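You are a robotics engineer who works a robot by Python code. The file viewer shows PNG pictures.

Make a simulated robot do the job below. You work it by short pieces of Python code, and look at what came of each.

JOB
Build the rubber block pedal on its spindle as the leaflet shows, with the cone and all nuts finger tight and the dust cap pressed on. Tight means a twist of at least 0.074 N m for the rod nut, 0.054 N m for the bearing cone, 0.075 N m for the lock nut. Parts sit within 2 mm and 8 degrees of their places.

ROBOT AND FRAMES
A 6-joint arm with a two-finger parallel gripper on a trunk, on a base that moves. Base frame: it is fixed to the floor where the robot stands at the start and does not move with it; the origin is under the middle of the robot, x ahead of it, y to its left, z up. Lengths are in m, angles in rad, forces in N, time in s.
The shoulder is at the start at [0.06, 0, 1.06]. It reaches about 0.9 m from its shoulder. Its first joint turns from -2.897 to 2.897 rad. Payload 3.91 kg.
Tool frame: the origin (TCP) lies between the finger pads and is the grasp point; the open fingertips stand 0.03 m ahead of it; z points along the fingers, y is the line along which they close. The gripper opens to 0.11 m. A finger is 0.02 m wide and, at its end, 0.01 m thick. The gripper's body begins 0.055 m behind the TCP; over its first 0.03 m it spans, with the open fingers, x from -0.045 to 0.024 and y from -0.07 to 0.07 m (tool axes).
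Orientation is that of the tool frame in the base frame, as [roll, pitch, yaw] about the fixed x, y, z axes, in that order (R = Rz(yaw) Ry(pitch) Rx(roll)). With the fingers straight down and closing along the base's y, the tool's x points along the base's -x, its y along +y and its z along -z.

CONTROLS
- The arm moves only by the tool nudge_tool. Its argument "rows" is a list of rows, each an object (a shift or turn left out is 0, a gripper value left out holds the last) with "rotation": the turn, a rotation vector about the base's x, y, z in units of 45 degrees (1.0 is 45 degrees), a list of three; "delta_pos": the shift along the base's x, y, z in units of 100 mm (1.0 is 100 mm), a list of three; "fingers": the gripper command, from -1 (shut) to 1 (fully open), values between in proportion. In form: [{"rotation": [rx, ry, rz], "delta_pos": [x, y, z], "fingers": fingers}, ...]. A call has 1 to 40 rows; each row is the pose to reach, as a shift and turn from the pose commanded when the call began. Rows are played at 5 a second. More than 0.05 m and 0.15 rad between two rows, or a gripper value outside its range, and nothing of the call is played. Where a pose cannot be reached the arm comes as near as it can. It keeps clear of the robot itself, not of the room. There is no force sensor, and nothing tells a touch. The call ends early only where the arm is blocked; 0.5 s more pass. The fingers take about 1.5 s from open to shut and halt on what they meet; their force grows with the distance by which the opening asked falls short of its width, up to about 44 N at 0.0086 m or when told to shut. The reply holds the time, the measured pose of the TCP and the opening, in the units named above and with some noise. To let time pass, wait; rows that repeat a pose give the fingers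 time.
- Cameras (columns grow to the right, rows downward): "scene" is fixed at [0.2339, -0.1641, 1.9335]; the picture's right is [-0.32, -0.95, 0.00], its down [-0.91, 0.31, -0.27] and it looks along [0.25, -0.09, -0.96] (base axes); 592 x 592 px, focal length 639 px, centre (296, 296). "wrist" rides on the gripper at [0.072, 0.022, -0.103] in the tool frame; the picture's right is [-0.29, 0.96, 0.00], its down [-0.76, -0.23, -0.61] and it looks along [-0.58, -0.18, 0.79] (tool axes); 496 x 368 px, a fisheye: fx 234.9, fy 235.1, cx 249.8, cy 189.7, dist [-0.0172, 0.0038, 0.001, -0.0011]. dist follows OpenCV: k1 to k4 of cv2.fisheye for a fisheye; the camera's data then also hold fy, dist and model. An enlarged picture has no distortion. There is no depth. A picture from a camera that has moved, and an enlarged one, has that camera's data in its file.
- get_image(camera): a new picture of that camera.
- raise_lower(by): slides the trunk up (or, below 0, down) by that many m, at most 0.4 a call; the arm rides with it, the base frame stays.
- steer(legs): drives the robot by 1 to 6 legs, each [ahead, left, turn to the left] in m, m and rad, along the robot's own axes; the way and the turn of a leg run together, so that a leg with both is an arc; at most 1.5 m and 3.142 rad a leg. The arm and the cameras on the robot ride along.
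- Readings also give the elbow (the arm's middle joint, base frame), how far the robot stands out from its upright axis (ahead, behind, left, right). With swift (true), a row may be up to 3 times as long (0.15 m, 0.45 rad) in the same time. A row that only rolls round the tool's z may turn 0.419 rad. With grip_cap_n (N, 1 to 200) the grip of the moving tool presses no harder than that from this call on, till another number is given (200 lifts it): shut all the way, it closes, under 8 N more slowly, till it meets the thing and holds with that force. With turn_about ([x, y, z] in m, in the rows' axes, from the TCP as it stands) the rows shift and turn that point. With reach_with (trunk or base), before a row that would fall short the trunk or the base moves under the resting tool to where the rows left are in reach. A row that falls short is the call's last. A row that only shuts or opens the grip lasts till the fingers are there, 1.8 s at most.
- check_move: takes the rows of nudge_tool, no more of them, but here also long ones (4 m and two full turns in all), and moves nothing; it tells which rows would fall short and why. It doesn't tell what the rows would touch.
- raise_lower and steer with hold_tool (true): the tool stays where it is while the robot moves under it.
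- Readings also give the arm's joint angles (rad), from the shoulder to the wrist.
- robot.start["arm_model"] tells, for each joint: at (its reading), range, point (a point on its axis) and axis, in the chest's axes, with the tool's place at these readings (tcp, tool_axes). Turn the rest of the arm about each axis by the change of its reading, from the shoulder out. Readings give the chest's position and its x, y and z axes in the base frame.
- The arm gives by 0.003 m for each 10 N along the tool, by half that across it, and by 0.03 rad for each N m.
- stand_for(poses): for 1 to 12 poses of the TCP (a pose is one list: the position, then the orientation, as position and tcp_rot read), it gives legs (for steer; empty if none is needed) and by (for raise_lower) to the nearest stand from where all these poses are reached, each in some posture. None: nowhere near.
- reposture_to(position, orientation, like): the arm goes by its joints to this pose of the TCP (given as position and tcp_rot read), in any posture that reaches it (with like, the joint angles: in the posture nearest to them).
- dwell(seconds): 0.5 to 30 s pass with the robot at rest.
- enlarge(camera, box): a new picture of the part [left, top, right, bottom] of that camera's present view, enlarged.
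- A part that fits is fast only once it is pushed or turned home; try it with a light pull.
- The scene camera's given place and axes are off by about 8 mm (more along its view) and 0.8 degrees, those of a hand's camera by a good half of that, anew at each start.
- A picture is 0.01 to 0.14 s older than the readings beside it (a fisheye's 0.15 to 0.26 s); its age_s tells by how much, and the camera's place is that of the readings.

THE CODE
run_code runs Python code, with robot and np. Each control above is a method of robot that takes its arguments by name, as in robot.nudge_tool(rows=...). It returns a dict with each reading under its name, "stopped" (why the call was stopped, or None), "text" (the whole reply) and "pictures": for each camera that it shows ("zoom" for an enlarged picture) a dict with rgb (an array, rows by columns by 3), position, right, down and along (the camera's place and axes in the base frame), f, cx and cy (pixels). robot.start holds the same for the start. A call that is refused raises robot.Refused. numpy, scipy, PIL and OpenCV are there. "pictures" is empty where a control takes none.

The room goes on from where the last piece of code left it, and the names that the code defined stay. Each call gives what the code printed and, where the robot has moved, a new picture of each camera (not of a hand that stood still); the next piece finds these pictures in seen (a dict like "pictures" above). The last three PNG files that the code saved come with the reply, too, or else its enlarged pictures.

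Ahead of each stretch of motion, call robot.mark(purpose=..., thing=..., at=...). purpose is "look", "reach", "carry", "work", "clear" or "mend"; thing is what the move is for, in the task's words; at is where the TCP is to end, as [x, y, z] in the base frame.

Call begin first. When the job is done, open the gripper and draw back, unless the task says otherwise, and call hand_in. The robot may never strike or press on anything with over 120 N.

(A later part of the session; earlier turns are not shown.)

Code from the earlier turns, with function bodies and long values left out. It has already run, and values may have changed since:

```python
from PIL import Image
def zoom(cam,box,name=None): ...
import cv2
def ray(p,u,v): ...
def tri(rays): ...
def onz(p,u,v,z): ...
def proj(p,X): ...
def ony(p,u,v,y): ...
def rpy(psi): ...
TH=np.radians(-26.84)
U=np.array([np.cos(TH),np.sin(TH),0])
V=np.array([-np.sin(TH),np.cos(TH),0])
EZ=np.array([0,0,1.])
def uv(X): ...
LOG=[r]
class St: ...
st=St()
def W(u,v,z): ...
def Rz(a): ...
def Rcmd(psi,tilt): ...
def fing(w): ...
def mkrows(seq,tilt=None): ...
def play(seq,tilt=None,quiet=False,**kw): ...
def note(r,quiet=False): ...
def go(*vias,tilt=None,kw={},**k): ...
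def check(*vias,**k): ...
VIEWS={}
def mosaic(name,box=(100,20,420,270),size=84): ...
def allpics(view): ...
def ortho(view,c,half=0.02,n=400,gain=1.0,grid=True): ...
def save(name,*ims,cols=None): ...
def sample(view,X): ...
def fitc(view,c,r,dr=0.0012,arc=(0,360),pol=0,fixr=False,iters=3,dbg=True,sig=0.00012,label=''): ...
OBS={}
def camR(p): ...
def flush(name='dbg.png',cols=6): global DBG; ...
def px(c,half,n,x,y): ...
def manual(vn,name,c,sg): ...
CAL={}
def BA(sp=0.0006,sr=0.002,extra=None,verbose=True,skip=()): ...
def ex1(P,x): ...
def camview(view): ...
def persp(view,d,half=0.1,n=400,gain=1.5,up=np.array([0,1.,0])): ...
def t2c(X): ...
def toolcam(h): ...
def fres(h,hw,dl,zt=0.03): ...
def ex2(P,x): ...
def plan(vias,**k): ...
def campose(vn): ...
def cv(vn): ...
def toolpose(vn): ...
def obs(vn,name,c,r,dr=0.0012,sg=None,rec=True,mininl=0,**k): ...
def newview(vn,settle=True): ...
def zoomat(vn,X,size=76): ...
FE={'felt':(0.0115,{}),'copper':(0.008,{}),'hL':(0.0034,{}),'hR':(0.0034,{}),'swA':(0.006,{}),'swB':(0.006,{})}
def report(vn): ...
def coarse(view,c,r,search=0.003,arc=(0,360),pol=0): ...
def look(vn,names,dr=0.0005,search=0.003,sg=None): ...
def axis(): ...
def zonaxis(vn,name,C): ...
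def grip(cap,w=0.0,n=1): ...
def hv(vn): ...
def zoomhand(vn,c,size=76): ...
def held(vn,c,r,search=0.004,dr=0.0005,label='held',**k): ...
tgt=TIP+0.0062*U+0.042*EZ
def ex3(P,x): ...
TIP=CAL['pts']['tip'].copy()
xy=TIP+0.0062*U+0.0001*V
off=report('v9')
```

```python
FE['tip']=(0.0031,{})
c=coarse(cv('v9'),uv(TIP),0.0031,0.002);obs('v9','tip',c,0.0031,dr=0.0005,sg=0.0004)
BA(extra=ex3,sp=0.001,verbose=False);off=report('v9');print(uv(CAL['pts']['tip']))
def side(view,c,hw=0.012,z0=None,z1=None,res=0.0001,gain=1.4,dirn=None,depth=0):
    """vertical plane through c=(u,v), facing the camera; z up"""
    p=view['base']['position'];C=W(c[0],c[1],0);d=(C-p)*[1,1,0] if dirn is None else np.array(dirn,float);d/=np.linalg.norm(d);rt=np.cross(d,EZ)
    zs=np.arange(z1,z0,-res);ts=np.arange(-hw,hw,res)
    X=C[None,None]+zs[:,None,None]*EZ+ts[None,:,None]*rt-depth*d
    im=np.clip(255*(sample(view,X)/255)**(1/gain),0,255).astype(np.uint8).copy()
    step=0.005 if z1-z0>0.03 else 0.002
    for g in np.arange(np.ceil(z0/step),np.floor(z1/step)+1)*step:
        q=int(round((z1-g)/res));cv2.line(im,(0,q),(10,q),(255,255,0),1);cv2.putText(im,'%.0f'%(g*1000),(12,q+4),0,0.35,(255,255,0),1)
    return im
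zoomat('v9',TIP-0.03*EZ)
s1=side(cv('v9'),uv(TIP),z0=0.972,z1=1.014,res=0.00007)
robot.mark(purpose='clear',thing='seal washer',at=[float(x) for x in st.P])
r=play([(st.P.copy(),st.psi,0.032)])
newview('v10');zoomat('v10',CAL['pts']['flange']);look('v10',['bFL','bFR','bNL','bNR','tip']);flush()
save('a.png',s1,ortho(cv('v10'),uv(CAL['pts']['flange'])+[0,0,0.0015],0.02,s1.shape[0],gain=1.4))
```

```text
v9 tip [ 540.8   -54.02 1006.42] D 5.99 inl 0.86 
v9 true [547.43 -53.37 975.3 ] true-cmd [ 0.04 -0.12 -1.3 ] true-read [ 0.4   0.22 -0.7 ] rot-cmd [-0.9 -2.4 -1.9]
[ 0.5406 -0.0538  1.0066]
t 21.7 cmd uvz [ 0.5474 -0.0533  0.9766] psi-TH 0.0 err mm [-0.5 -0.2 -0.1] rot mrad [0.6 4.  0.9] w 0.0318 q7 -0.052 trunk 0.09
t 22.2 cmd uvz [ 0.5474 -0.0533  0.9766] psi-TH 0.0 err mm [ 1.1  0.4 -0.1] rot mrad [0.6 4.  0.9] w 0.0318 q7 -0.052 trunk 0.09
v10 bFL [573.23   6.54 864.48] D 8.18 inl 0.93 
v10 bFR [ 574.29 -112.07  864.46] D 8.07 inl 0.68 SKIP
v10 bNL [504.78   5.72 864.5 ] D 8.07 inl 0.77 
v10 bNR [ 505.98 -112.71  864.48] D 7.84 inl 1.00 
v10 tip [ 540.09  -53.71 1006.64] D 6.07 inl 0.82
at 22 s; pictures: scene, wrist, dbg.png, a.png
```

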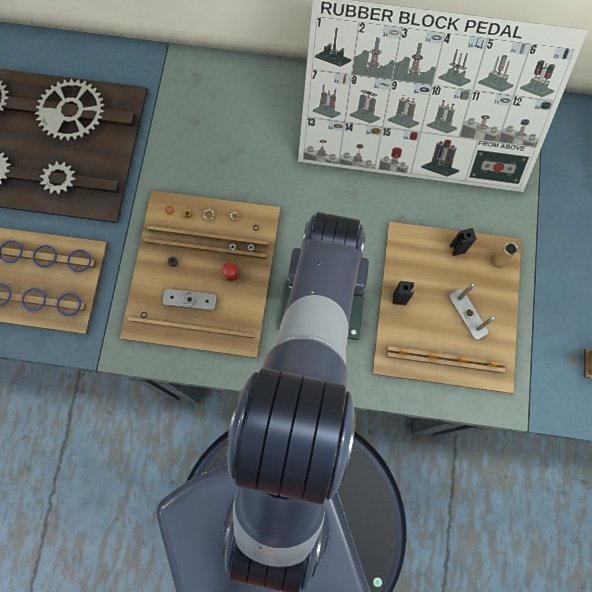

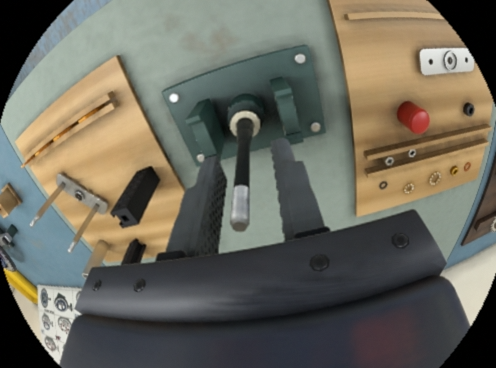

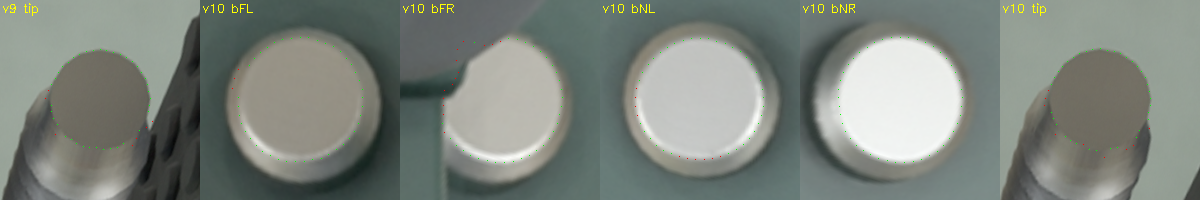

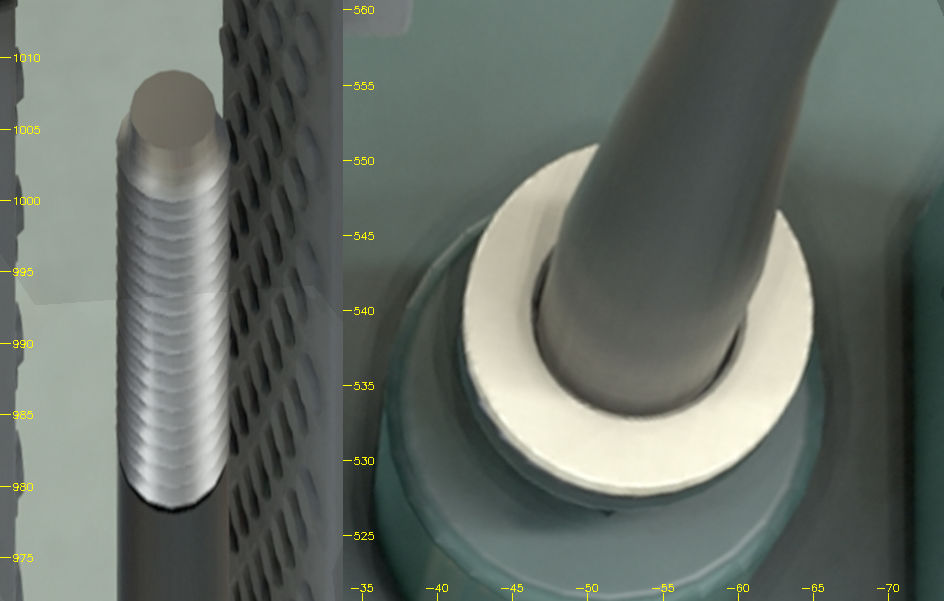

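```python
ZT=0.8577
for k in ['felt']: FE.pop(k,None)
cg=CAL['pts']['cageL'].copy()
robot.mark(purpose='reach',thing='large ball cage',at=[float(cg[0]),float(cg[1]),ZT+0.03])
top=st.P.copy();top[2]=1.075
r=go((top,None,None),(np.r_[cg[:2]-0.03*V[:2]-0.02*U[:2],1.03],None,None),(np.r_[cg[:2],0.95],None,None),(np.r_[cg[:2],ZT+0.03+0.012],None,None),rad=[0.02,0.08,0.04])
newview('v11');look('v11',['copper','hL','hR','swA']);zoomat('v11',cg);zoomat('v11',CAL['pts']['cageS']);zoomat('v11',cg+0.03*V)
flush()
BA(extra=ex3,sp=0.001,verbose=False);off=report('v11')
save('a.png',ortho(cv('v11'),uv(cg),0.02,500,gain=1.4),ortho(cv('v11'),uv(cg)-[0.02,0.04,0],0.07,500,gain=1.4))
```

```text
t 25.9 cmd uvz [0.685  0.1746 0.8997] psi-TH 0.0 err mm [ 0.9 -0.2  1.1] rot mrad [-1.6  4.   0.9] w 0.0318 q7 0.384 trunk 0.09
t 26.4 cmd uvz [0.685  0.1746 0.8997] psi-TH 0.0 err mm [ 1.  -0.3  0.9] rot mrad [-1.6  4.   0.9] w 0.0318 q7 0.384 trunk 0.09
v11 copper [682.78 247.76 858.67] D 15.95 inl 1.00 
hL out of view
hR out of view
v11 swA [673.08  84.93 858.15] D 12.05 inl 0.87 
v11 true [684.96 173.4  899.37] true-cmd [-0.06 -1.19 -0.33] true-read [-1.05 -0.91 -1.23] rot-cmd [-1.2  1.9 -2.6]
at 26 s; pictures: scene, wrist, dbg.png, a.png
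```

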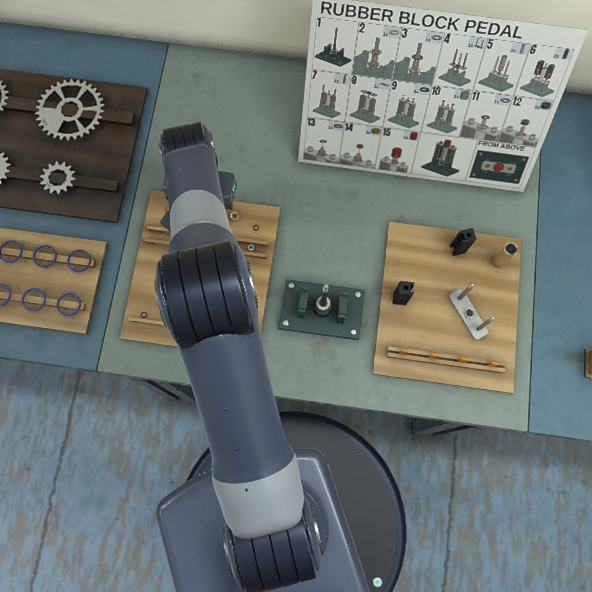

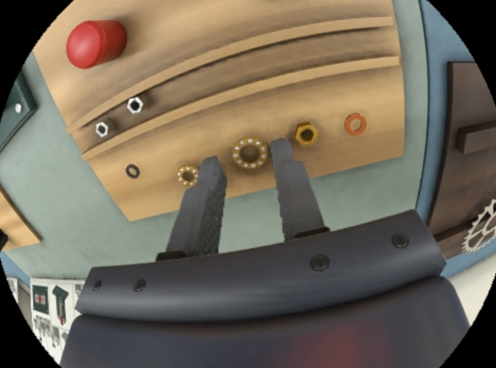

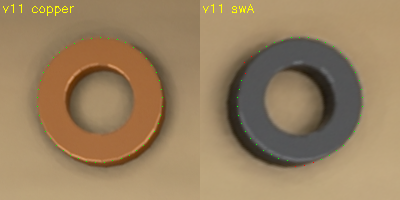

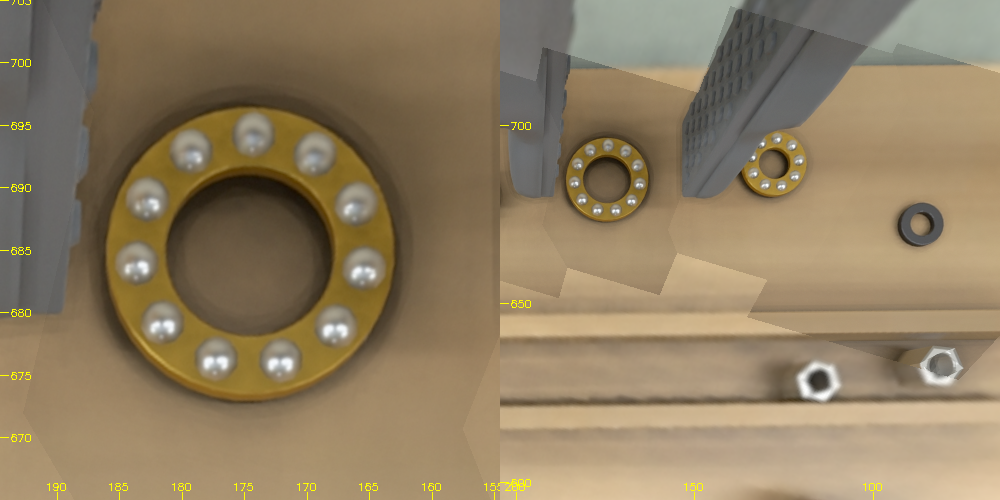

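```python
for c in [(0.63,0.122,0.865),(0.634,0.09,0.865),(0.682,0.214,0.862),(0.64,0.15,0.865),(0.64,0.06,0.865)]: zoomat('v11',W(*c))
FE['cageL']=(0.0114,dict(arc=(-100,100)))
obs('v11','cageL',(0.6849,0.1746,0.85945),0.0114,dr=0.0004,arc=(-100,100))
BA(extra=ex3,sp=0.001,verbose=False);off=report('v11');cg=CAL['pts']['cageL'];print(uv(cg))
r=go((np.r_[cg[:2],0.8571+0.03]-off,None,None),vmax=0.008,ramp=1.5)
r=grip(6)
newview('v12');look('v12',['copper','swA']);zoomhand('v12',(0,0,-0.028));DBG=[]
BA(extra=ex3,sp=0.001,verbose=False);off=report('v12')
save('a.png',ortho(hv('v12'),(0,0,-0.0275),0.02,500,gain=1.4))
```

```text
v11 cageL [684.89 174.56 859.45] D 22.99 inl 1.00 
v11 true [684.97 173.4  899.37] true-cmd [-0.05 -1.18 -0.33] true-read [-1.04 -0.9  -1.23] rot-cmd [-1.2  1.9 -2.6]
[0.6848 0.1746 0.8596]
t 27.3 cmd uvz [0.6849 0.1758 0.8874] psi-TH 0.0 err mm [ 0.1 -0.8  0.8] rot mrad [-1.6  4.   0.9] w 0.0318 q7 0.387 trunk 0.09
t 28.4 cmd uvz [0.6849 0.1758 0.8874] psi-TH 0.0 err mm [-0.1 -1.   0.7] rot mrad [-1.6  2.   0.9] w 0.0206 q7 0.387 trunk 0.09
t 28.9 cmd uvz [0.6849 0.1758 0.8874] psi-TH 0.0 err mm [-0.1 -1.   0.7] rot mrad [-1.6  2.   0.9] w 0.0206 q7 0.389 trunk 0.09
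v12 copper [682.76 248.81 858.84] D 15.98 inl 1.00 
v12 swA [673.15  85.77 858.51] D 12.05 inl 0.89 
v12 true [684.51 174.88 887.39] true-cmd [-0.35 -0.89 -0.05] true-read [-0.24  0.09 -0.71] rot-cmd [-1.2 -2.1 -1.9]
at 29 s; pictures: scene, wrist, a.png
```

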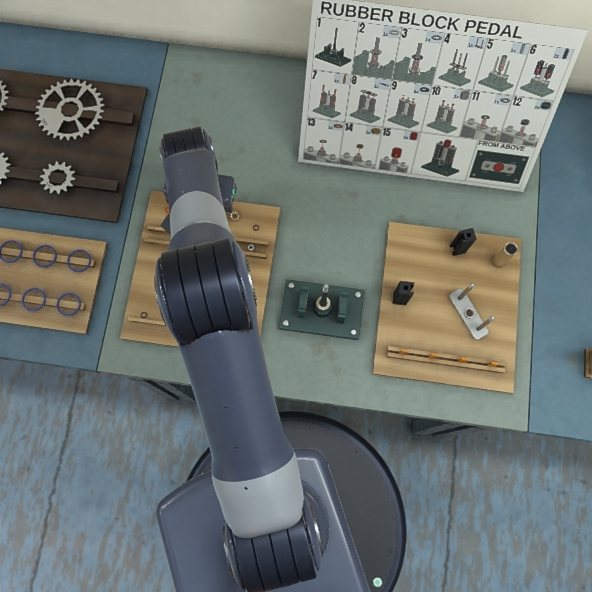

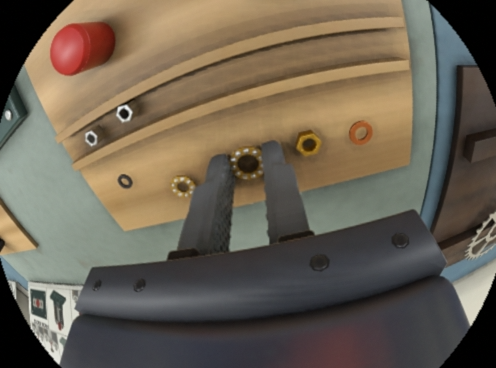

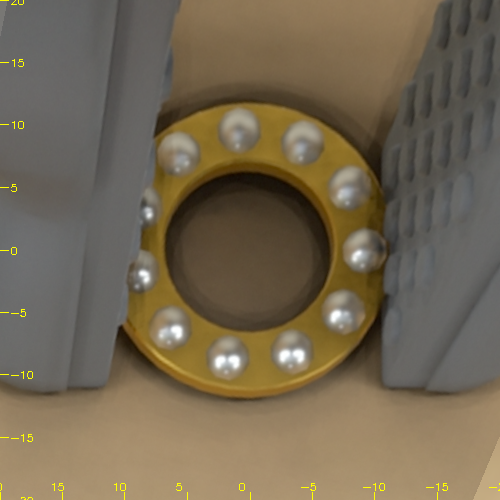

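```python
TIP=CAL['pts']['tip'].copy()
robot.mark(purpose='carry',thing='large ball cage',at=[float(TIP[0]),float(TIP[1]),0.975])
offF=W(0.0,-0.0002,-0.0016)
tgt=TIP+0.045*EZ-offF-0.0002*U
r=go((st.P+0.05*EZ,None,None),(W(0.64,0.12,1.04),None,None),(tgt+0.05*V+0.02*U+0.008*EZ,None,None),(tgt,None,None),rad=0.05)
newview('v13');look('v13',['bFL','bFR','bNL','bNR']);zoomat('v13',TIP);zoomhand('v13',(0,0,-0.028));DBG=[]
BA(extra=ex3,sp=0.001,verbose=False);off=report('v13')
held('v13',(0,0,-0.0275),0.0114,search=0.003,arc=(-50,50),fixr=True);held('v13',(0,0,-0.0275),0.0066,search=0.003,arc=(90,270));flush()
Image.fromarray(zoom('wrist',[195,90,295,190])['rgb']).save('b.png')
```

```text
t 32.3 cmd uvz [ 0.5403 -0.0534  1.0534] psi-TH 0.0 err mm [1.5 0.  2.6] rot mrad [-1.6  2.   2.9] w 0.0212 q7 -0.056 trunk 0.09
t 32.8 cmd uvz [ 0.5403 -0.0534  1.0534] psi-TH 0.0 err mm [1.9 0.3 2.3] rot mrad [-1.6  2.   2.9] w 0.0212 q7 -0.054 trunk 0.09
v13 bFL [574.46   4.47 864.71] D 8.17 inl 0.93 
v13 bFR [ 575.89 -113.81  864.69] D 8.02 inl 0.91 
v13 bNL [506.43   3.73 864.72] D 8.06 inl 0.76 
v13 bNR [ 507.8  -114.54  864.7 ] D 7.87 inl 0.94 
v13 true [ 541.27  -53.33 1055.27] true-cmd [0.97 0.11 1.83] true-read [-0.93 -0.21 -0.43] rot-cmd [-2.1  0.2 -1.6]
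held [  0.32   0.03 -27.5 ] D 22.80 inl 0.79
held [  0.23   0.04 -27.5 ] D 13.59 inl 0.93
at 33 s; pictures: scene, wrist, dbg.png, b.png
```

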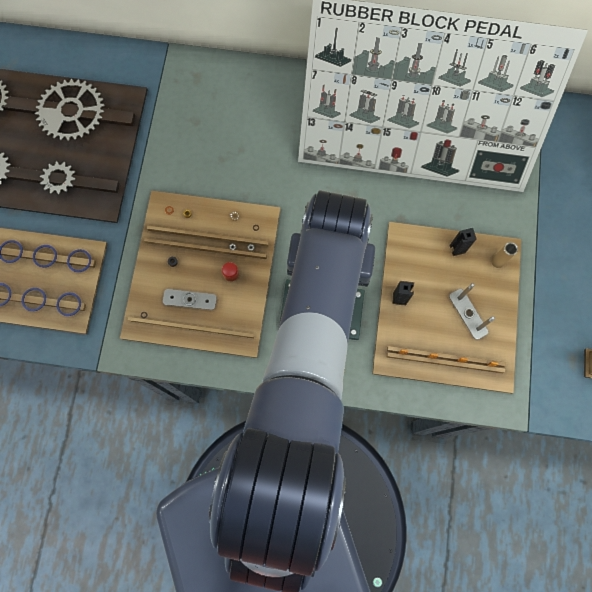

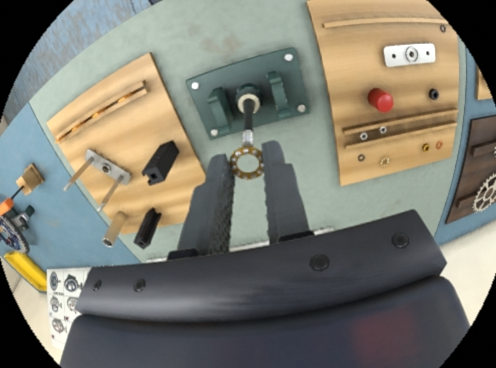

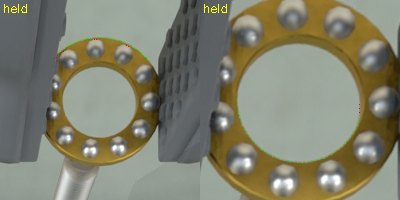

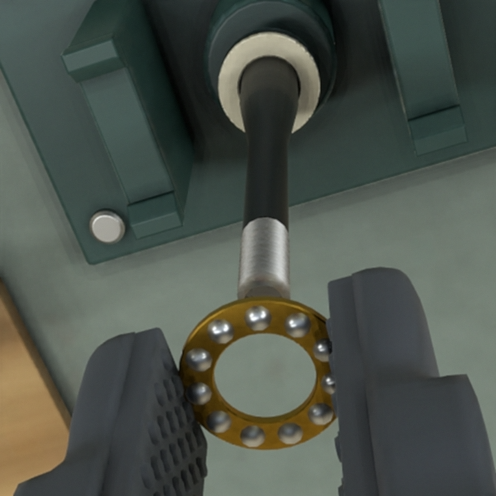

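```python
PATH=[]
def play(seq,tilt=None,quiet=False,**kw):
    r=None
    while seq:
        part,seq=seq[:40],seq[40:]
        rows,t1=mkrows(part,tilt)
        r=robot.nudge_tool(rows=rows,**kw)
        for i,(P,psi,w) in enumerate(part): PATH.append((np.array(P,float),float(psi),st.tilt+(t1-st.tilt)*(i+1)/len(part)))
        st.P=np.array(part[-1][0],float);st.psi=float(part[-1][1]);st.w=float(part[-1][2]);st.tilt=t1
        note(r,quiet)
        if r['stopped']:
            print('STOPPED',r['text']);raise RuntimeError('stopped')
    return r
_note=note
def note(r,quiet=False):
    _note(r,quiet);LOG[-1]['ipath']=len(PATH)
PATH.append((st.P.copy(),st.psi,st.tilt.copy()))
xy=TIP-0.0003*U-W(0.0006,0.0,0.001)
r=go((xy+0.036*EZ,None,None),(xy+(0.03-0.064)*EZ,None,None),vmax=0.014,rad=0.003)
robot.mark(purpose='clear',thing='large ball cage',at=[float(x) for x in st.P])
r=play([(st.P.copy(),st.psi,0.04)])
newview('v14');zoomat('v14',CAL['pts']['flange']);look('v14',['bFL','bFR','bNL','bNR','tip']);DBG=[]
BA(extra=ex3,sp=0.001,verbose=False);off=report('v14')
for k in ['boss','rodF','rodN','blkA']: zoomat('v14',CAL['pts'][k])
save('a.png',ortho(cv('v14'),uv(CAL['pts']['flange'])+[0,0,0.004],0.02,500,gain=1.4),ortho(cv('v14'),uv(CAL['pts']['flange'])+[0,0,0.006],0.05,500,gain=1.6))
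```

```text
t 35.0 cmd uvz [ 0.5396 -0.0536  0.9718] psi-TH 0.0 err mm [ 2.6  0.4 -0.7] rot mrad [-1.6  4.   2.9] w 0.0212 q7 -0.058 trunk 0.09
t 35.9 cmd uvz [ 0.5396 -0.0536  0.9718] psi-TH 0.0 err mm [ 2.5  0.8 -0.6] rot mrad [-1.6  4.   2.9] w 0.0399 q7 -0.056 trunk 0.09
t 36.4 cmd uvz [ 0.5396 -0.0536  0.9718] psi-TH 0.0 err mm [ 2.6  0.8 -0.6] rot mrad [-1.6  4.   2.9] w 0.0399 q7 -0.056 trunk 0.09
v14 bFL [573.87   5.41 864.69] D 8.22 inl 0.98 
v14 bFR [ 576.2  -109.85  864.67] D 8.03 inl 0.41 SKIP
v14 bNL [505.28   4.66 864.7 ] D 8.09 inl 0.78 
v14 bNR [ 506.54 -114.18  864.68] D 7.87 inl 0.97 
v14 tip [ 538.96  -55.21 1006.9 ] D 5.85 inl 0.46 SKIP
v14 true [540.58 -54.1  971.51] true-cmd [ 0.99 -0.45 -0.34] true-read [-1.57 -1.29  0.31] rot-cmd [-0.4  0.5 -1.5]
at 36 s; pictures: scene, wrist, a.png
```

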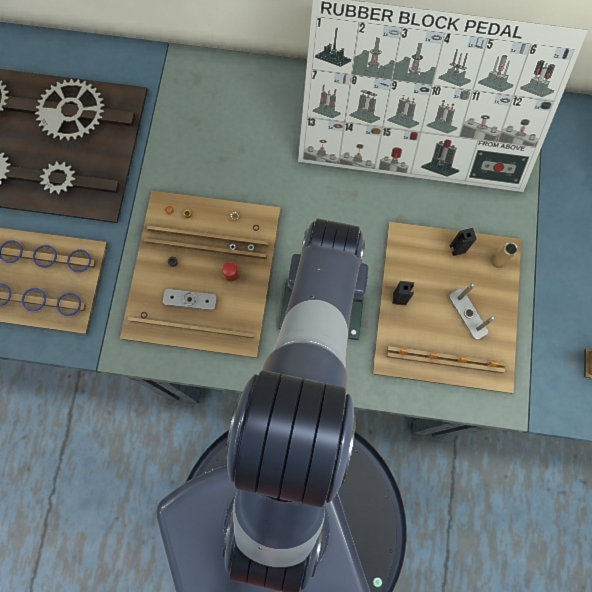

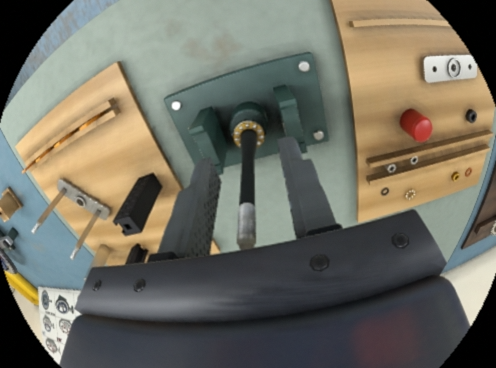

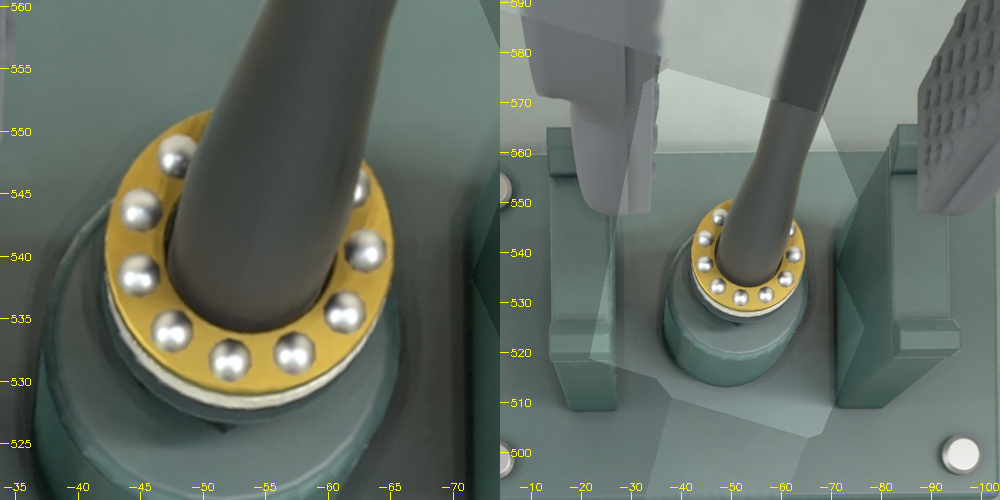

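```python
pF,pN=CAL['pts']['rodF'],CAL['pts']['rodN'];mid=(pF+pN)/2;d=uv(pF-pN);ang=np.arctan2(d[1],d[0]);psiP=TH+ang-np.pi/2
print(np.degrees(ang),uv(mid))
robot.mark(purpose='reach',thing='inner plate with rods',at=[float(mid[0]),float(mid[1]),0.935])
top=st.P.copy();top[2]=1.07
r=go((top,None,None),(np.r_[mid[:2]+0.03*V[:2],1.06],psiP+0.1,0.086),(np.r_[mid[:2],1.0],psiP,None),rad=[0.025,0.05])
newview('v15');mos=mosaic('v15',box=(10,0,440,270));VIEWS['v15']['rec']=LOG[-1]
save('a.png',ortho(cv('v15'),uv(mid),0.05,700,gain=1.3),ortho(cv('v15'),(0.59,-0.27,0.865),0.13,700,gain=1.3))
```

```text
36.42516826797582 [ 0.5693 -0.3068  0.9501]
t 39.4 cmd uvz [ 0.5693 -0.3068  1.    ] psi-TH -53.6 err mm [0.5 1.3 0.5] rot mrad [-4.7  4.7  1.9] w 0.0865 q7 0.333 trunk 0.09
t 39.9 cmd uvz [ 0.5693 -0.3068  1.    ] psi-TH -53.6 err mm [ 2.1  0.8 -1. ] rot mrad [-4.7  4.7  1.9] w 0.0865 q7 0.335 trunk 0.09
at 40 s; pictures: scene, wrist, a.png
```

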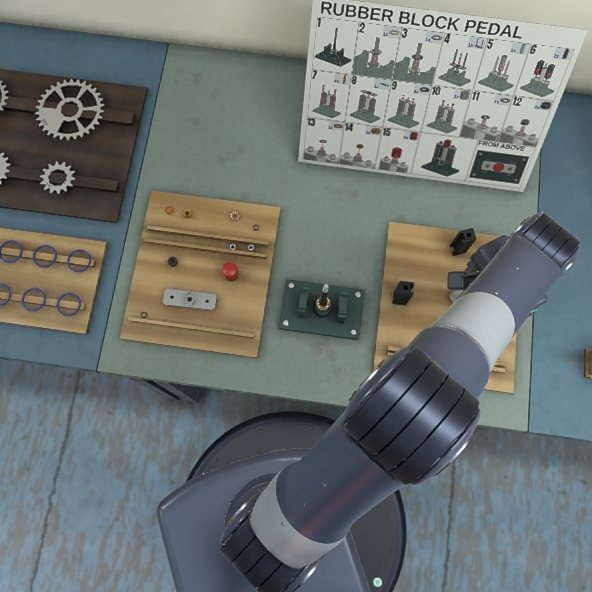

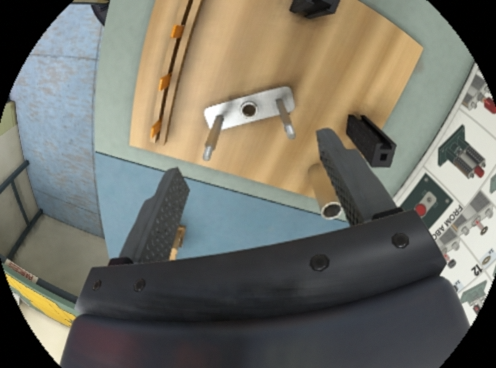

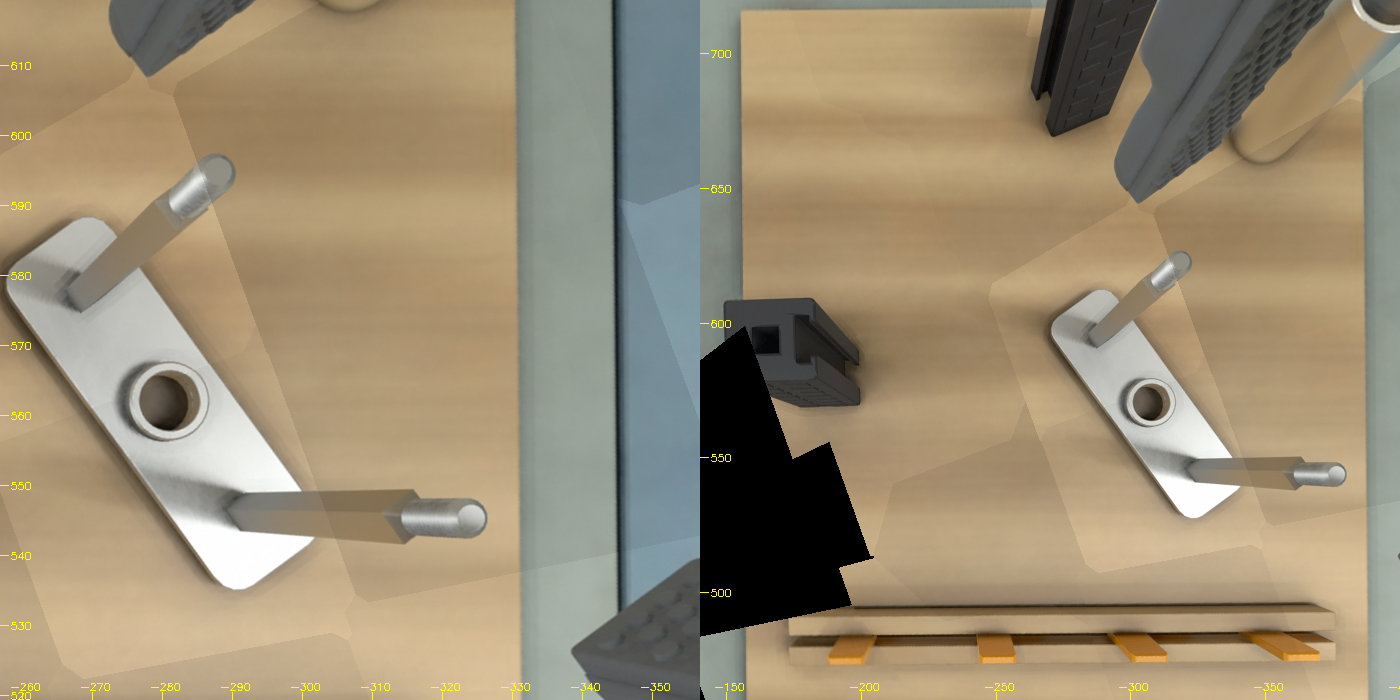

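```python
FE['rodF']=FE['rodN']=(0.0022,{})
for vn in ['scene','v15']:
    for k in ['rodF','rodN']:
        c=coarse(cv(vn),uv(CAL['pts'][k]),0.0021,0.002);obs(vn,k,c,0.0021,dr=0.0004,sg=0.0002 if vn=='scene' else 0.0005)
    c=coarse(cv(vn),uv(CAL['pts']['boss']),0.0067,0.002);obs(vn,'boss',c,0.0067,dr=0.0004,sg=0.0002 if vn=='scene' else 0.0005)
for vn in ['v2','v14']:
    c=coarse(cv(vn),uv(CAL['pts']['boss']),0.0067,0.002);obs(vn,'boss',c,0.0067,dr=0.0004,sg=0.001)
flush()
save('a.png',*[ortho(cv(vn),(0.675,-0.355,0.93),0.025,400,gain=1.3) for vn in ['scene','v15','v0']],*[ortho(cv(vn),(0.685,-0.277,0.929),0.025,400,gain=2) for vn in ['scene','v15','v0']],*[ortho(cv(vn),(0.581,-0.185,0.929),0.025,400,gain=2) for vn in ['scene','v2','v14']],cols=3)
```

```text
scene rodF [ 594.41 -288.58  950.08] D 4.00 inl 0.97 
scene rodN [ 544.39 -325.26  950.09] D 4.01 inl 1.00 
scene boss [ 569.71 -307.14  868.66] D 13.78 inl 0.94 
v15 rodF [ 594.85 -288.    950.08] D 3.90 inl 0.90 
v15 rodN [ 544.85 -324.02  950.09] D 4.62 inl 0.53 
v15 boss [ 570.22 -306.61  868.66] D 13.74 inl 0.93 
v2 boss [ 569.98 -307.68  868.66] D 13.61 inl 0.74 
v14 boss [ 569.38 -307.69  868.66] D 13.31 inl 0.69
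at 40 s; pictures: dbg.png, a.png
```

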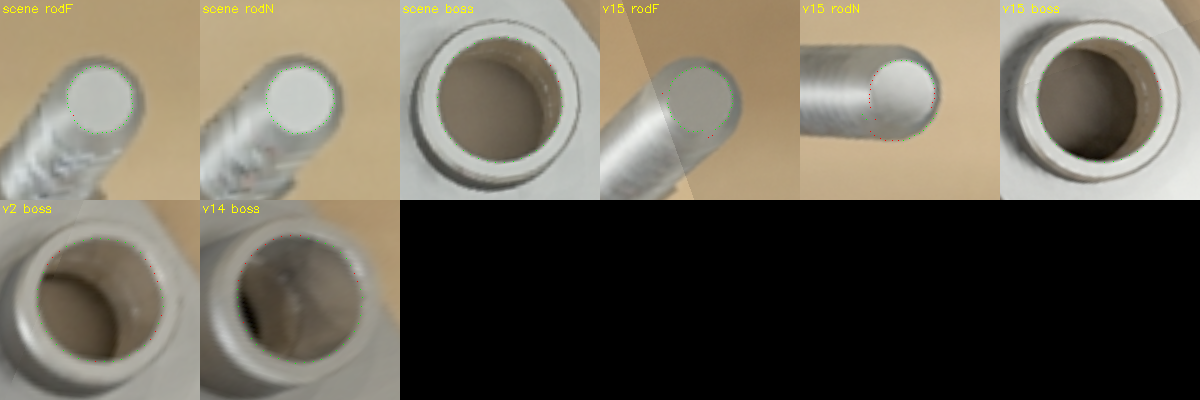

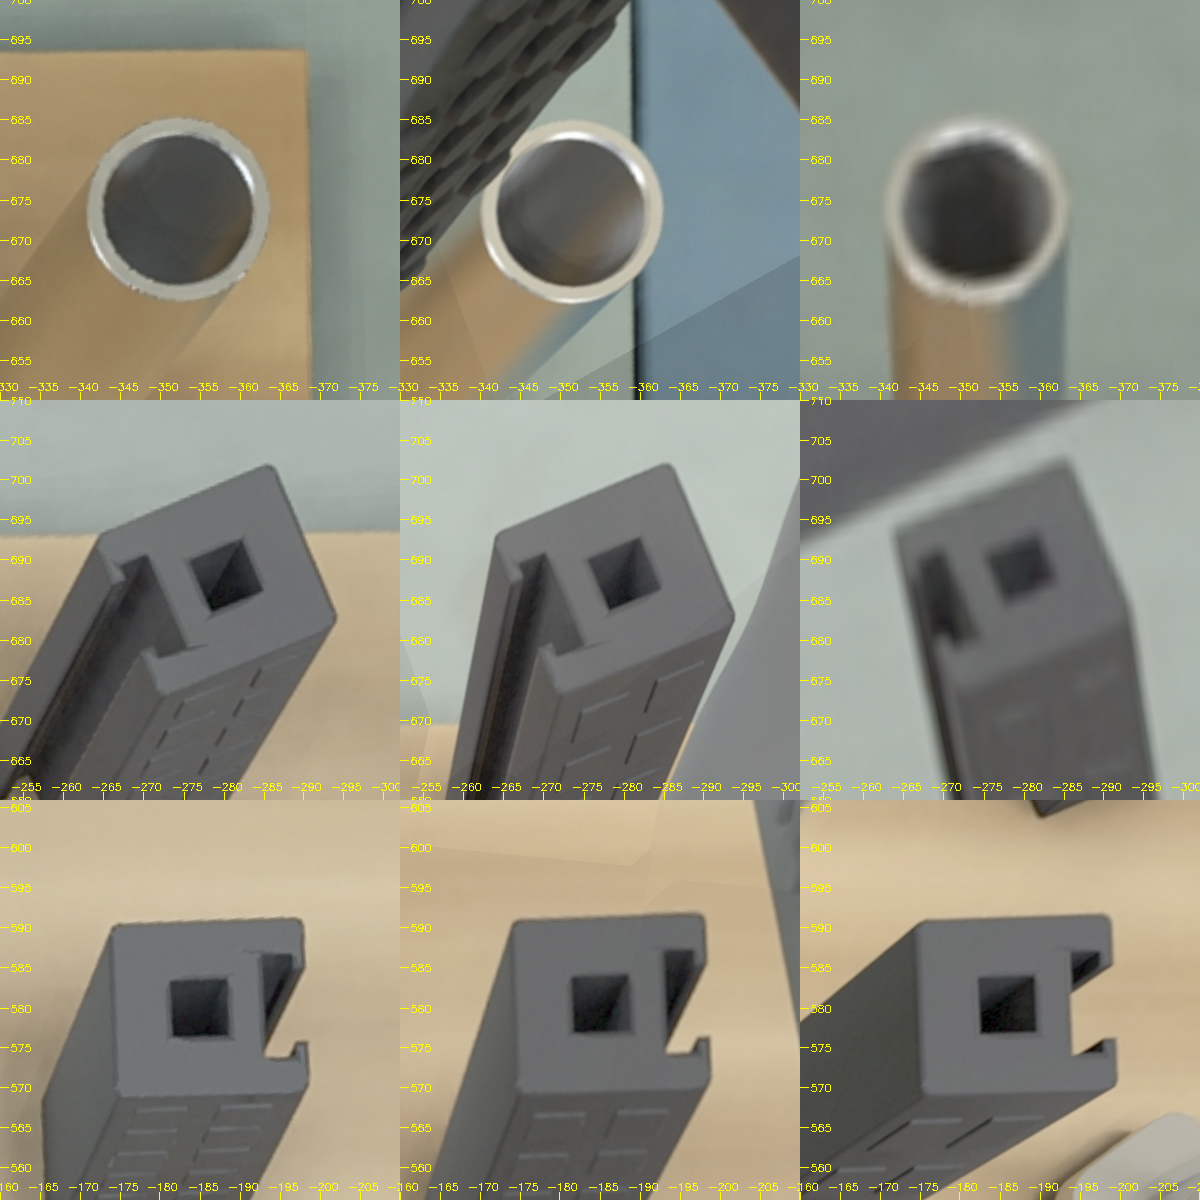

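```python
def manual(vn,name,c,sg):
    p,R=campose(vn);d=W(*c)-p;d/=np.linalg.norm(d);OBS[(vn,name)]=(R.T@d,sg)
obs('v15','rodN',(0.5451,-0.3242,0.95009),0.002,dr=0.0002,fixr=True,sg=0.0005)
for vn in ['scene','v15','v0']: obs(vn,'tube',(0.6738,-0.352,0.93),0.0093,dr=0.001,pol=1,sg={'scene':0.0002,'v15':0.0005,'v0':0.001}[vn])
A=((0.685,-0.277,0.929),0.025,400)
for vn,q in {'scene':(226,175),'v15':(224.5,174),'v0':(221,168)}.items(): manual(vn,'blkB',px(*A,*q),{'scene':0.0002,'v15':0.0005,'v0':0.001}[vn])
A=((0.581,-0.185,0.929),0.025,400)
for vn,q in {'scene':(199,209),'v2':(200,205),'v14':(207,204.5)}.items(): manual(vn,'blkA',px(*A,*q),{'scene':0.0002,'v2':0.0005,'v14':0.0006}[vn])
manual('v15','blkA',px((0.59,-0.27,0.865),0.13,700,65.5,339.5),0.0015)
flush()
def ex4(P,x):
    return np.r_[ex3(P,x),((P['rodF']+P['rodN'])/2-P['boss'])[:2]/0.0002,(P['blkA'][2]-P['blkB'][2])/0.0001]
BA(extra=ex4,sp=0.0008);off=report('v15')
```

```text
v15 rodN [ 545.24 -324.15  950.09] D 4.00 inl 0.88 
scene tube [ 673.73 -352.24  930.  ] D 18.71 inl 0.97 
v15 tube [ 673.4  -351.36  930.  ] D 18.51 inl 0.81 
v0 tube [ 673.45 -352.1   930.  ] D 18.30 inl 0.53 
hand [ 1.0043 -3.3609  7.707   1.4268  1.0361 -6.7747] +- [0.1561 0.2193 0.2036 1.4997 1.006  0.9233]
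scene [  2.8202   9.2922 -14.5197  -9.7515   0.3996  -9.0492] +- [1.5006 1.6587 1.0611 1.5183 1.3188 1.0453]
v0 [-0.09 -0.31  0.3  -0.12 -0.3  -0.57]
v1 [-0.3   0.94  0.03  0.7   0.68  2.25]
v10 [ 0.9  -0.9  -0.51 -1.99  1.19  0.53]
v11 [-0.02  0.03 -0.25  0.12 -0.09 -0.24]
v12 [-0.39 -0.87 -0.61  0.28 -0.2  -1.17]
v13 [-0.02  1.03 -0.22  1.37 -0.47 -0.17]
v14 [ 0.96  0.11 -1.27 -0.09  0.12  0.87]
v15 [-0.55  0.16  0.93 -0.2   0.16  1.85]
v2 [-0.49  0.92  0.29 -0.07 -3.28  0.97]
v3b [ 1.22 -0.45  0.25 -0.54  0.06 -0.59]
v4 [-0.09 -0.69  0.03 -0.25  0.14 -0.08]
v5 [-1.39  1.29  0.66  0.18  0.51  0.63]
v6 [ 0.56 -0.35 -0.2  -0.05 -0.16  0.12]
v7 [ 0.02  0.68  0.85  0.21  0.27 -0.77]
v8 [-1.04 -0.32  0.2   0.    1.17 -0.96]
v9 [ 0.9  -0.96 -0.67 -1.63  1.24  1.01]
bFL [573.92   5.76 864.68] +- [0.3  0.28 0.42]
bFR [ 575.27 -112.38  864.66] +- [0.32 0.34 0.43]
bNL [505.83   4.92 864.69] +- [0.28 0.28 0.42]
bNR [ 507.19 -113.18  864.67] +- [0.3  0.33 0.43]
blkA [ 579.95 -184.73  929.74] +- [0.35 0.38 0.47]
blkB [ 687.86 -279.94  929.74] +- [0.49 0.51 0.48]
boss [ 569.73 -306.91  869.02] +- [0.44 0.48 0.69]
cageL [684.76 174.71 859.81] +- [0.43 0.34 0.58]
cageS [689.44 127.71 859.5 ] +- [0.41 0.33 0.54]
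copper [682.42 247.54 859.07] +- [0.52 0.36 0.64]
felt [581.35 179.83 859.82] +- [0.36 0.3  0.5 ]
flange [540.59 -53.68 899.96] +- [0.3  0.3  0.58]
hL [520.86 208.48 865.05] +- [0.35 0.32 0.48]
hR [522.96 146.58 865.03] +- [0.31 0.29 0.47]
rodF [ 594.72 -288.57  949.58] +- [0.44 0.46 0.59]
rodN [ 544.71 -325.23  949.58] +- [0.44 0.48 0.59]
swA [672.74  85.63 858.69] +- [0.38 0.32 0.53]
swB [483.32 251.7  859.08] +- [0.45 0.42 0.72]
tip [ 540.55  -53.77 1006.91] +- [0.3  0.3  0.46]
tube [ 674.03 -352.19  929.59] +- [0.54 0.68 0.77]
bad [] cost 38.89951993692891 107
v15 true [ 570.17 -306.68  999.18] true-cmd [ 0.82  0.16 -0.82] true-read [-1.28 -0.62  0.18] rot-cmd [-6.2  3.1 -1. ]
at 40 s; pictures: dbg.png
```

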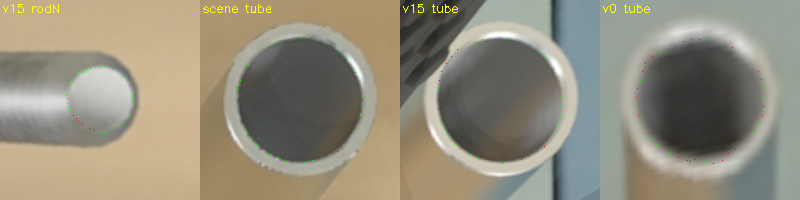

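```python
pF,pN=CAL['pts']['rodF'],CAL['pts']['rodN'];mid=(pF+pN)/2;d=uv(pF-pN);ang=np.arctan2(d[1],d[0]);psiP=TH+ang-np.pi/2
r=go((np.r_[mid[:2]-off[:2],0.935],psiP,None),vmax=0.025)
r=grip(20)
newview('v16');look('v16',['boss','rodF','rodN','tube'] if 'tube' in FE else ['rodF','rodN'])
FE['boss']=(0.0068,{});FE['tube']=(0.0093,dict(pol=1));look('v16',['boss','tube']);flush()
Image.fromarray(zoom('wrist',[150,50,350,250])['rgb']).save('b.png')
```

```text
t 42.0 cmd uvz [ 0.5689 -0.3071  0.935 ] psi-TH -53.8 err mm [0.  0.7 1.3] rot mrad [-4.7  4.7  5.2] w 0.0865 q7 0.332 trunk 0.09
t 43.5 cmd uvz [ 0.5689 -0.3071  0.935 ] psi-TH -53.8 err mm [-0.2  0.7  1.3] rot mrad [-2.1 -2.3  4.2] w 0.068 q7 0.326 trunk 0.09
t 44.0 cmd uvz [ 0.5689 -0.3071  0.935 ] psi-TH -53.8 err mm [-0.2  0.7  1.3] rot mrad [-0.9 -3.9  4.2] w 0.068 q7 0.326 trunk 0.09
v16 rodF [ 592.66 -289.13  949.58] D 4.16 inl 0.76 
v16 rodN [ 542.82 -325.72  949.58] D 3.94 inl 0.78 
v16 boss [ 567.73 -307.31  869.02] D 13.80 inl 0.84 
v16 tube [ 672.81 -353.6   929.59] D 18.46 inl 0.40 SKIP
at 44 s; pictures: scene, wrist, dbg.png, b.png
```

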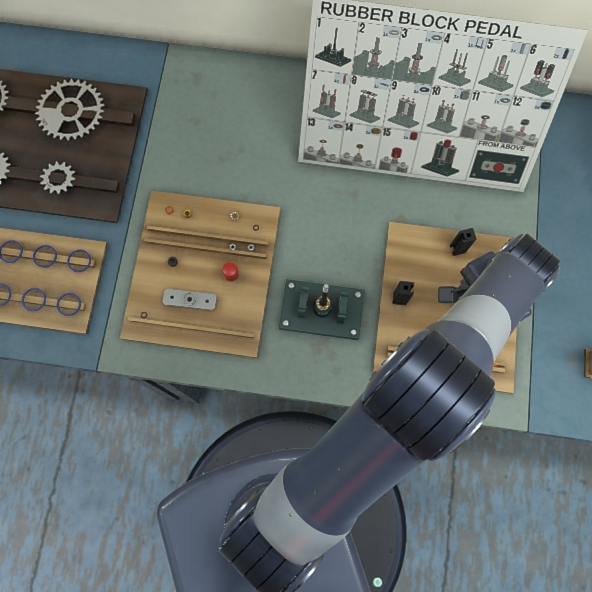

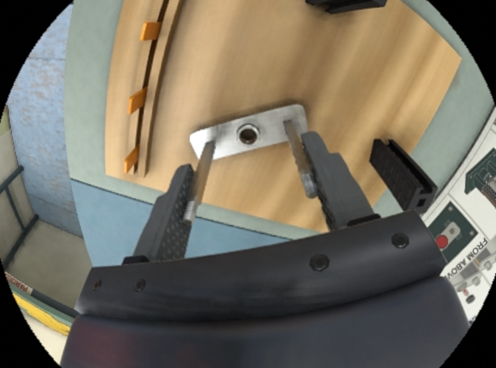

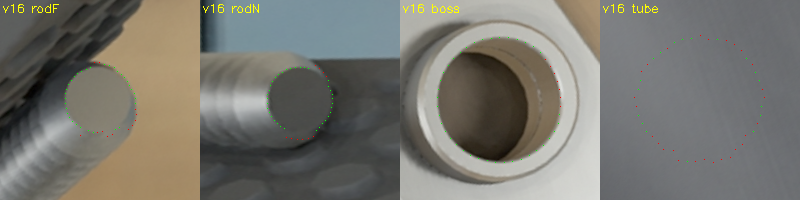

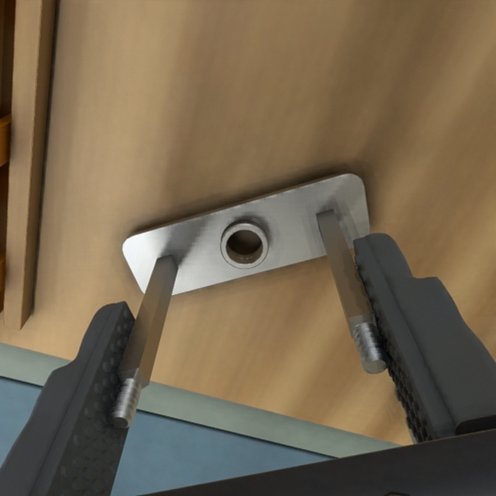

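```python
INH={k:OBS.pop(('v16',k)) for k in ['rodF','rodN','boss']}
dv=uv(CAL['pts']['bFL']+CAL['pts']['bNL']-CAL['pts']['bFR']-CAL['pts']['bNR']);FA=np.arctan2(-dv[0],dv[1]);print('fixture angle',np.degrees(FA))
PSIF=TH+FA
TIP=CAL['pts']['tip'].copy()
robot.mark(purpose='carry',thing='inner plate with rods',at=[float(TIP[0]),float(TIP[1]),0.981])
r=go((st.P+0.09*EZ,None,None),(np.r_[TIP[:2]-0.08*V[:2],1.11],PSIF-0.15,None),(np.r_[TIP[:2],1.102],PSIF,None),rad=0.05,vmax=0.035)
newview('v17');look('v17',['bFL','bFR','bNL','bNR']);zoomat('v17',TIP)
def inhand(vn,name,c,r,**k):
    zoomhand(vn,c);c,r=held(vn,c,r,label=name,**k);p=hv(vn)['base']['position'];d=W(*c)-p;return p,d/np.linalg.norm(d)
rays={'L':inhand('v17','L',(0,0.031,0.0143),0.002,dr=0.0002,fixr=True,search=0.002),'R':inhand('v17','R',(0,-0.031,0.0143),0.002,dr=0.0002,fixr=True,search=0.002),'B':inhand('v17','B',(0,0,-0.0662),0.0069,dr=0.0003,search=0.003)}
flush()
BA(extra=ex4,sp=0.0008,verbose=False);off=report('v17')
Image.fromarray(zoom('wrist',[170,50,330,210])['rgb']).save('b.png')
```

```text
fixture angle 0.6572227414152316
t 47.1 cmd uvz [ 0.5405 -0.0538  1.102 ] psi-TH 0.7 err mm [ 1.7  1.1 -0.7] rot mrad [1.6 1.  4.4] w 0.068 q7 -0.073 trunk 0.09
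t 47.6 cmd uvz [ 0.5405 -0.0538  1.102 ] psi-TH 0.7 err mm [1.2 1.1 0.3] rot mrad [-0.6  1.   0.4] w 0.068 q7 -0.07 trunk 0.09
v17 bFL [572.88   6.66 864.68] D 8.15 inl 0.91 
v17 bFR [ 574.62 -111.63  864.66] D 8.01 inl 0.93 
v17 bNL [504.8    5.71 864.69] D 8.07 inl 0.77 
v17 bNR [ 506.44 -112.61  864.67] D 7.90 inl 0.94 
L [-0.23 31.06 14.3 ] D 4.00 inl 0.94
R [ -0.21 -30.76  14.3 ] D 4.00 inl 0.94
B [ -0.74   0.16 -66.2 ] D 13.68 inl 0.93
v17 true [ 540.45  -53.35 1102.1 ] true-cmd [-0.1   0.43  0.1 ] true-read [-1.29 -0.67 -0.2 ] rot-cmd [-0.4 -2.7  0.5]
at 48 s; pictures: scene, wrist, dbg.png, b.png
```

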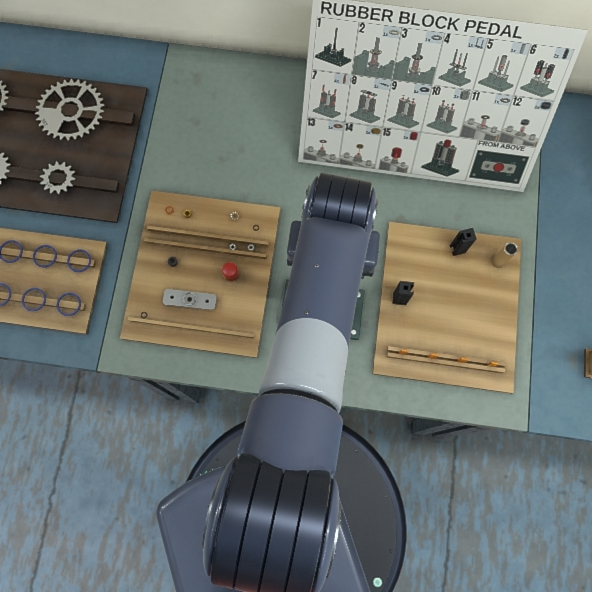

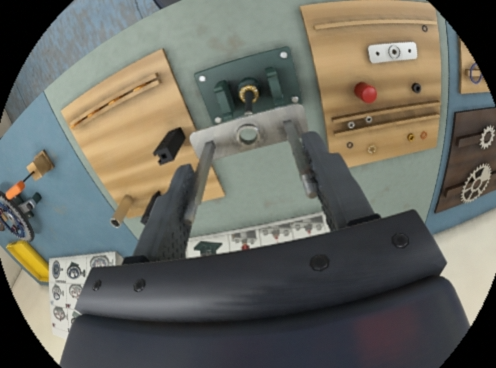

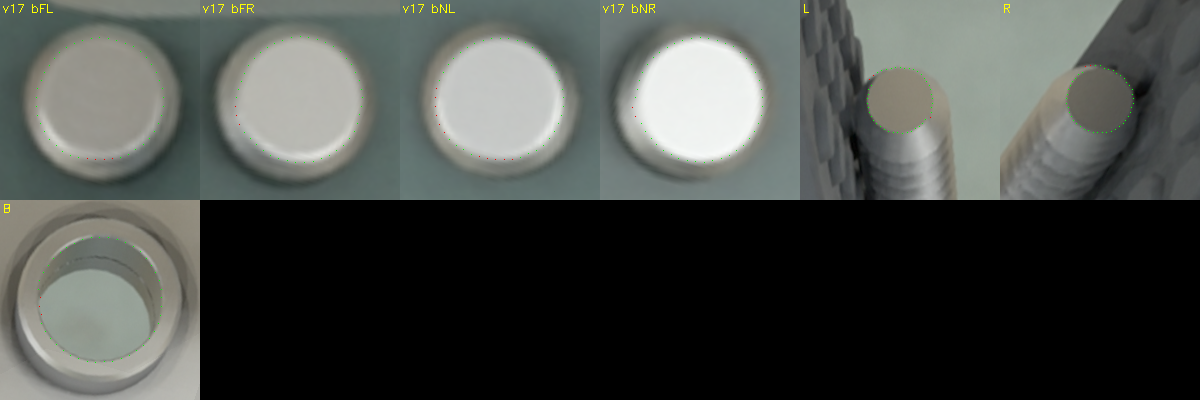

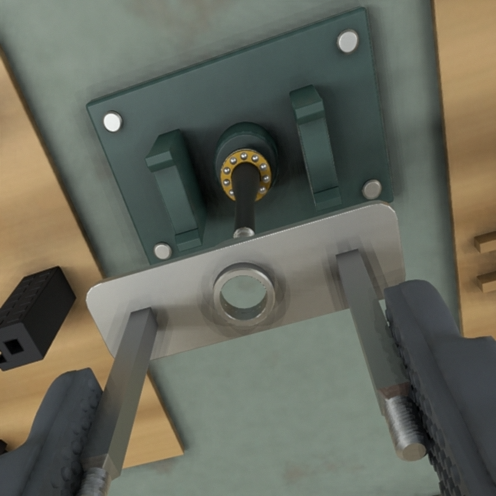

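```python
zoomat('v17',W(0.54,-0.085,0.908));zoomat('v17',W(0.54,-0.022,0.908))
save('a.png',*[ortho(cv(vn),(0.5405,-0.0538,0.906),0.045,600,gain=1.8) for vn in ['scene','v2','v14','v17']],cols=2)
```

```text
at 48 s; pictures: a.png
```

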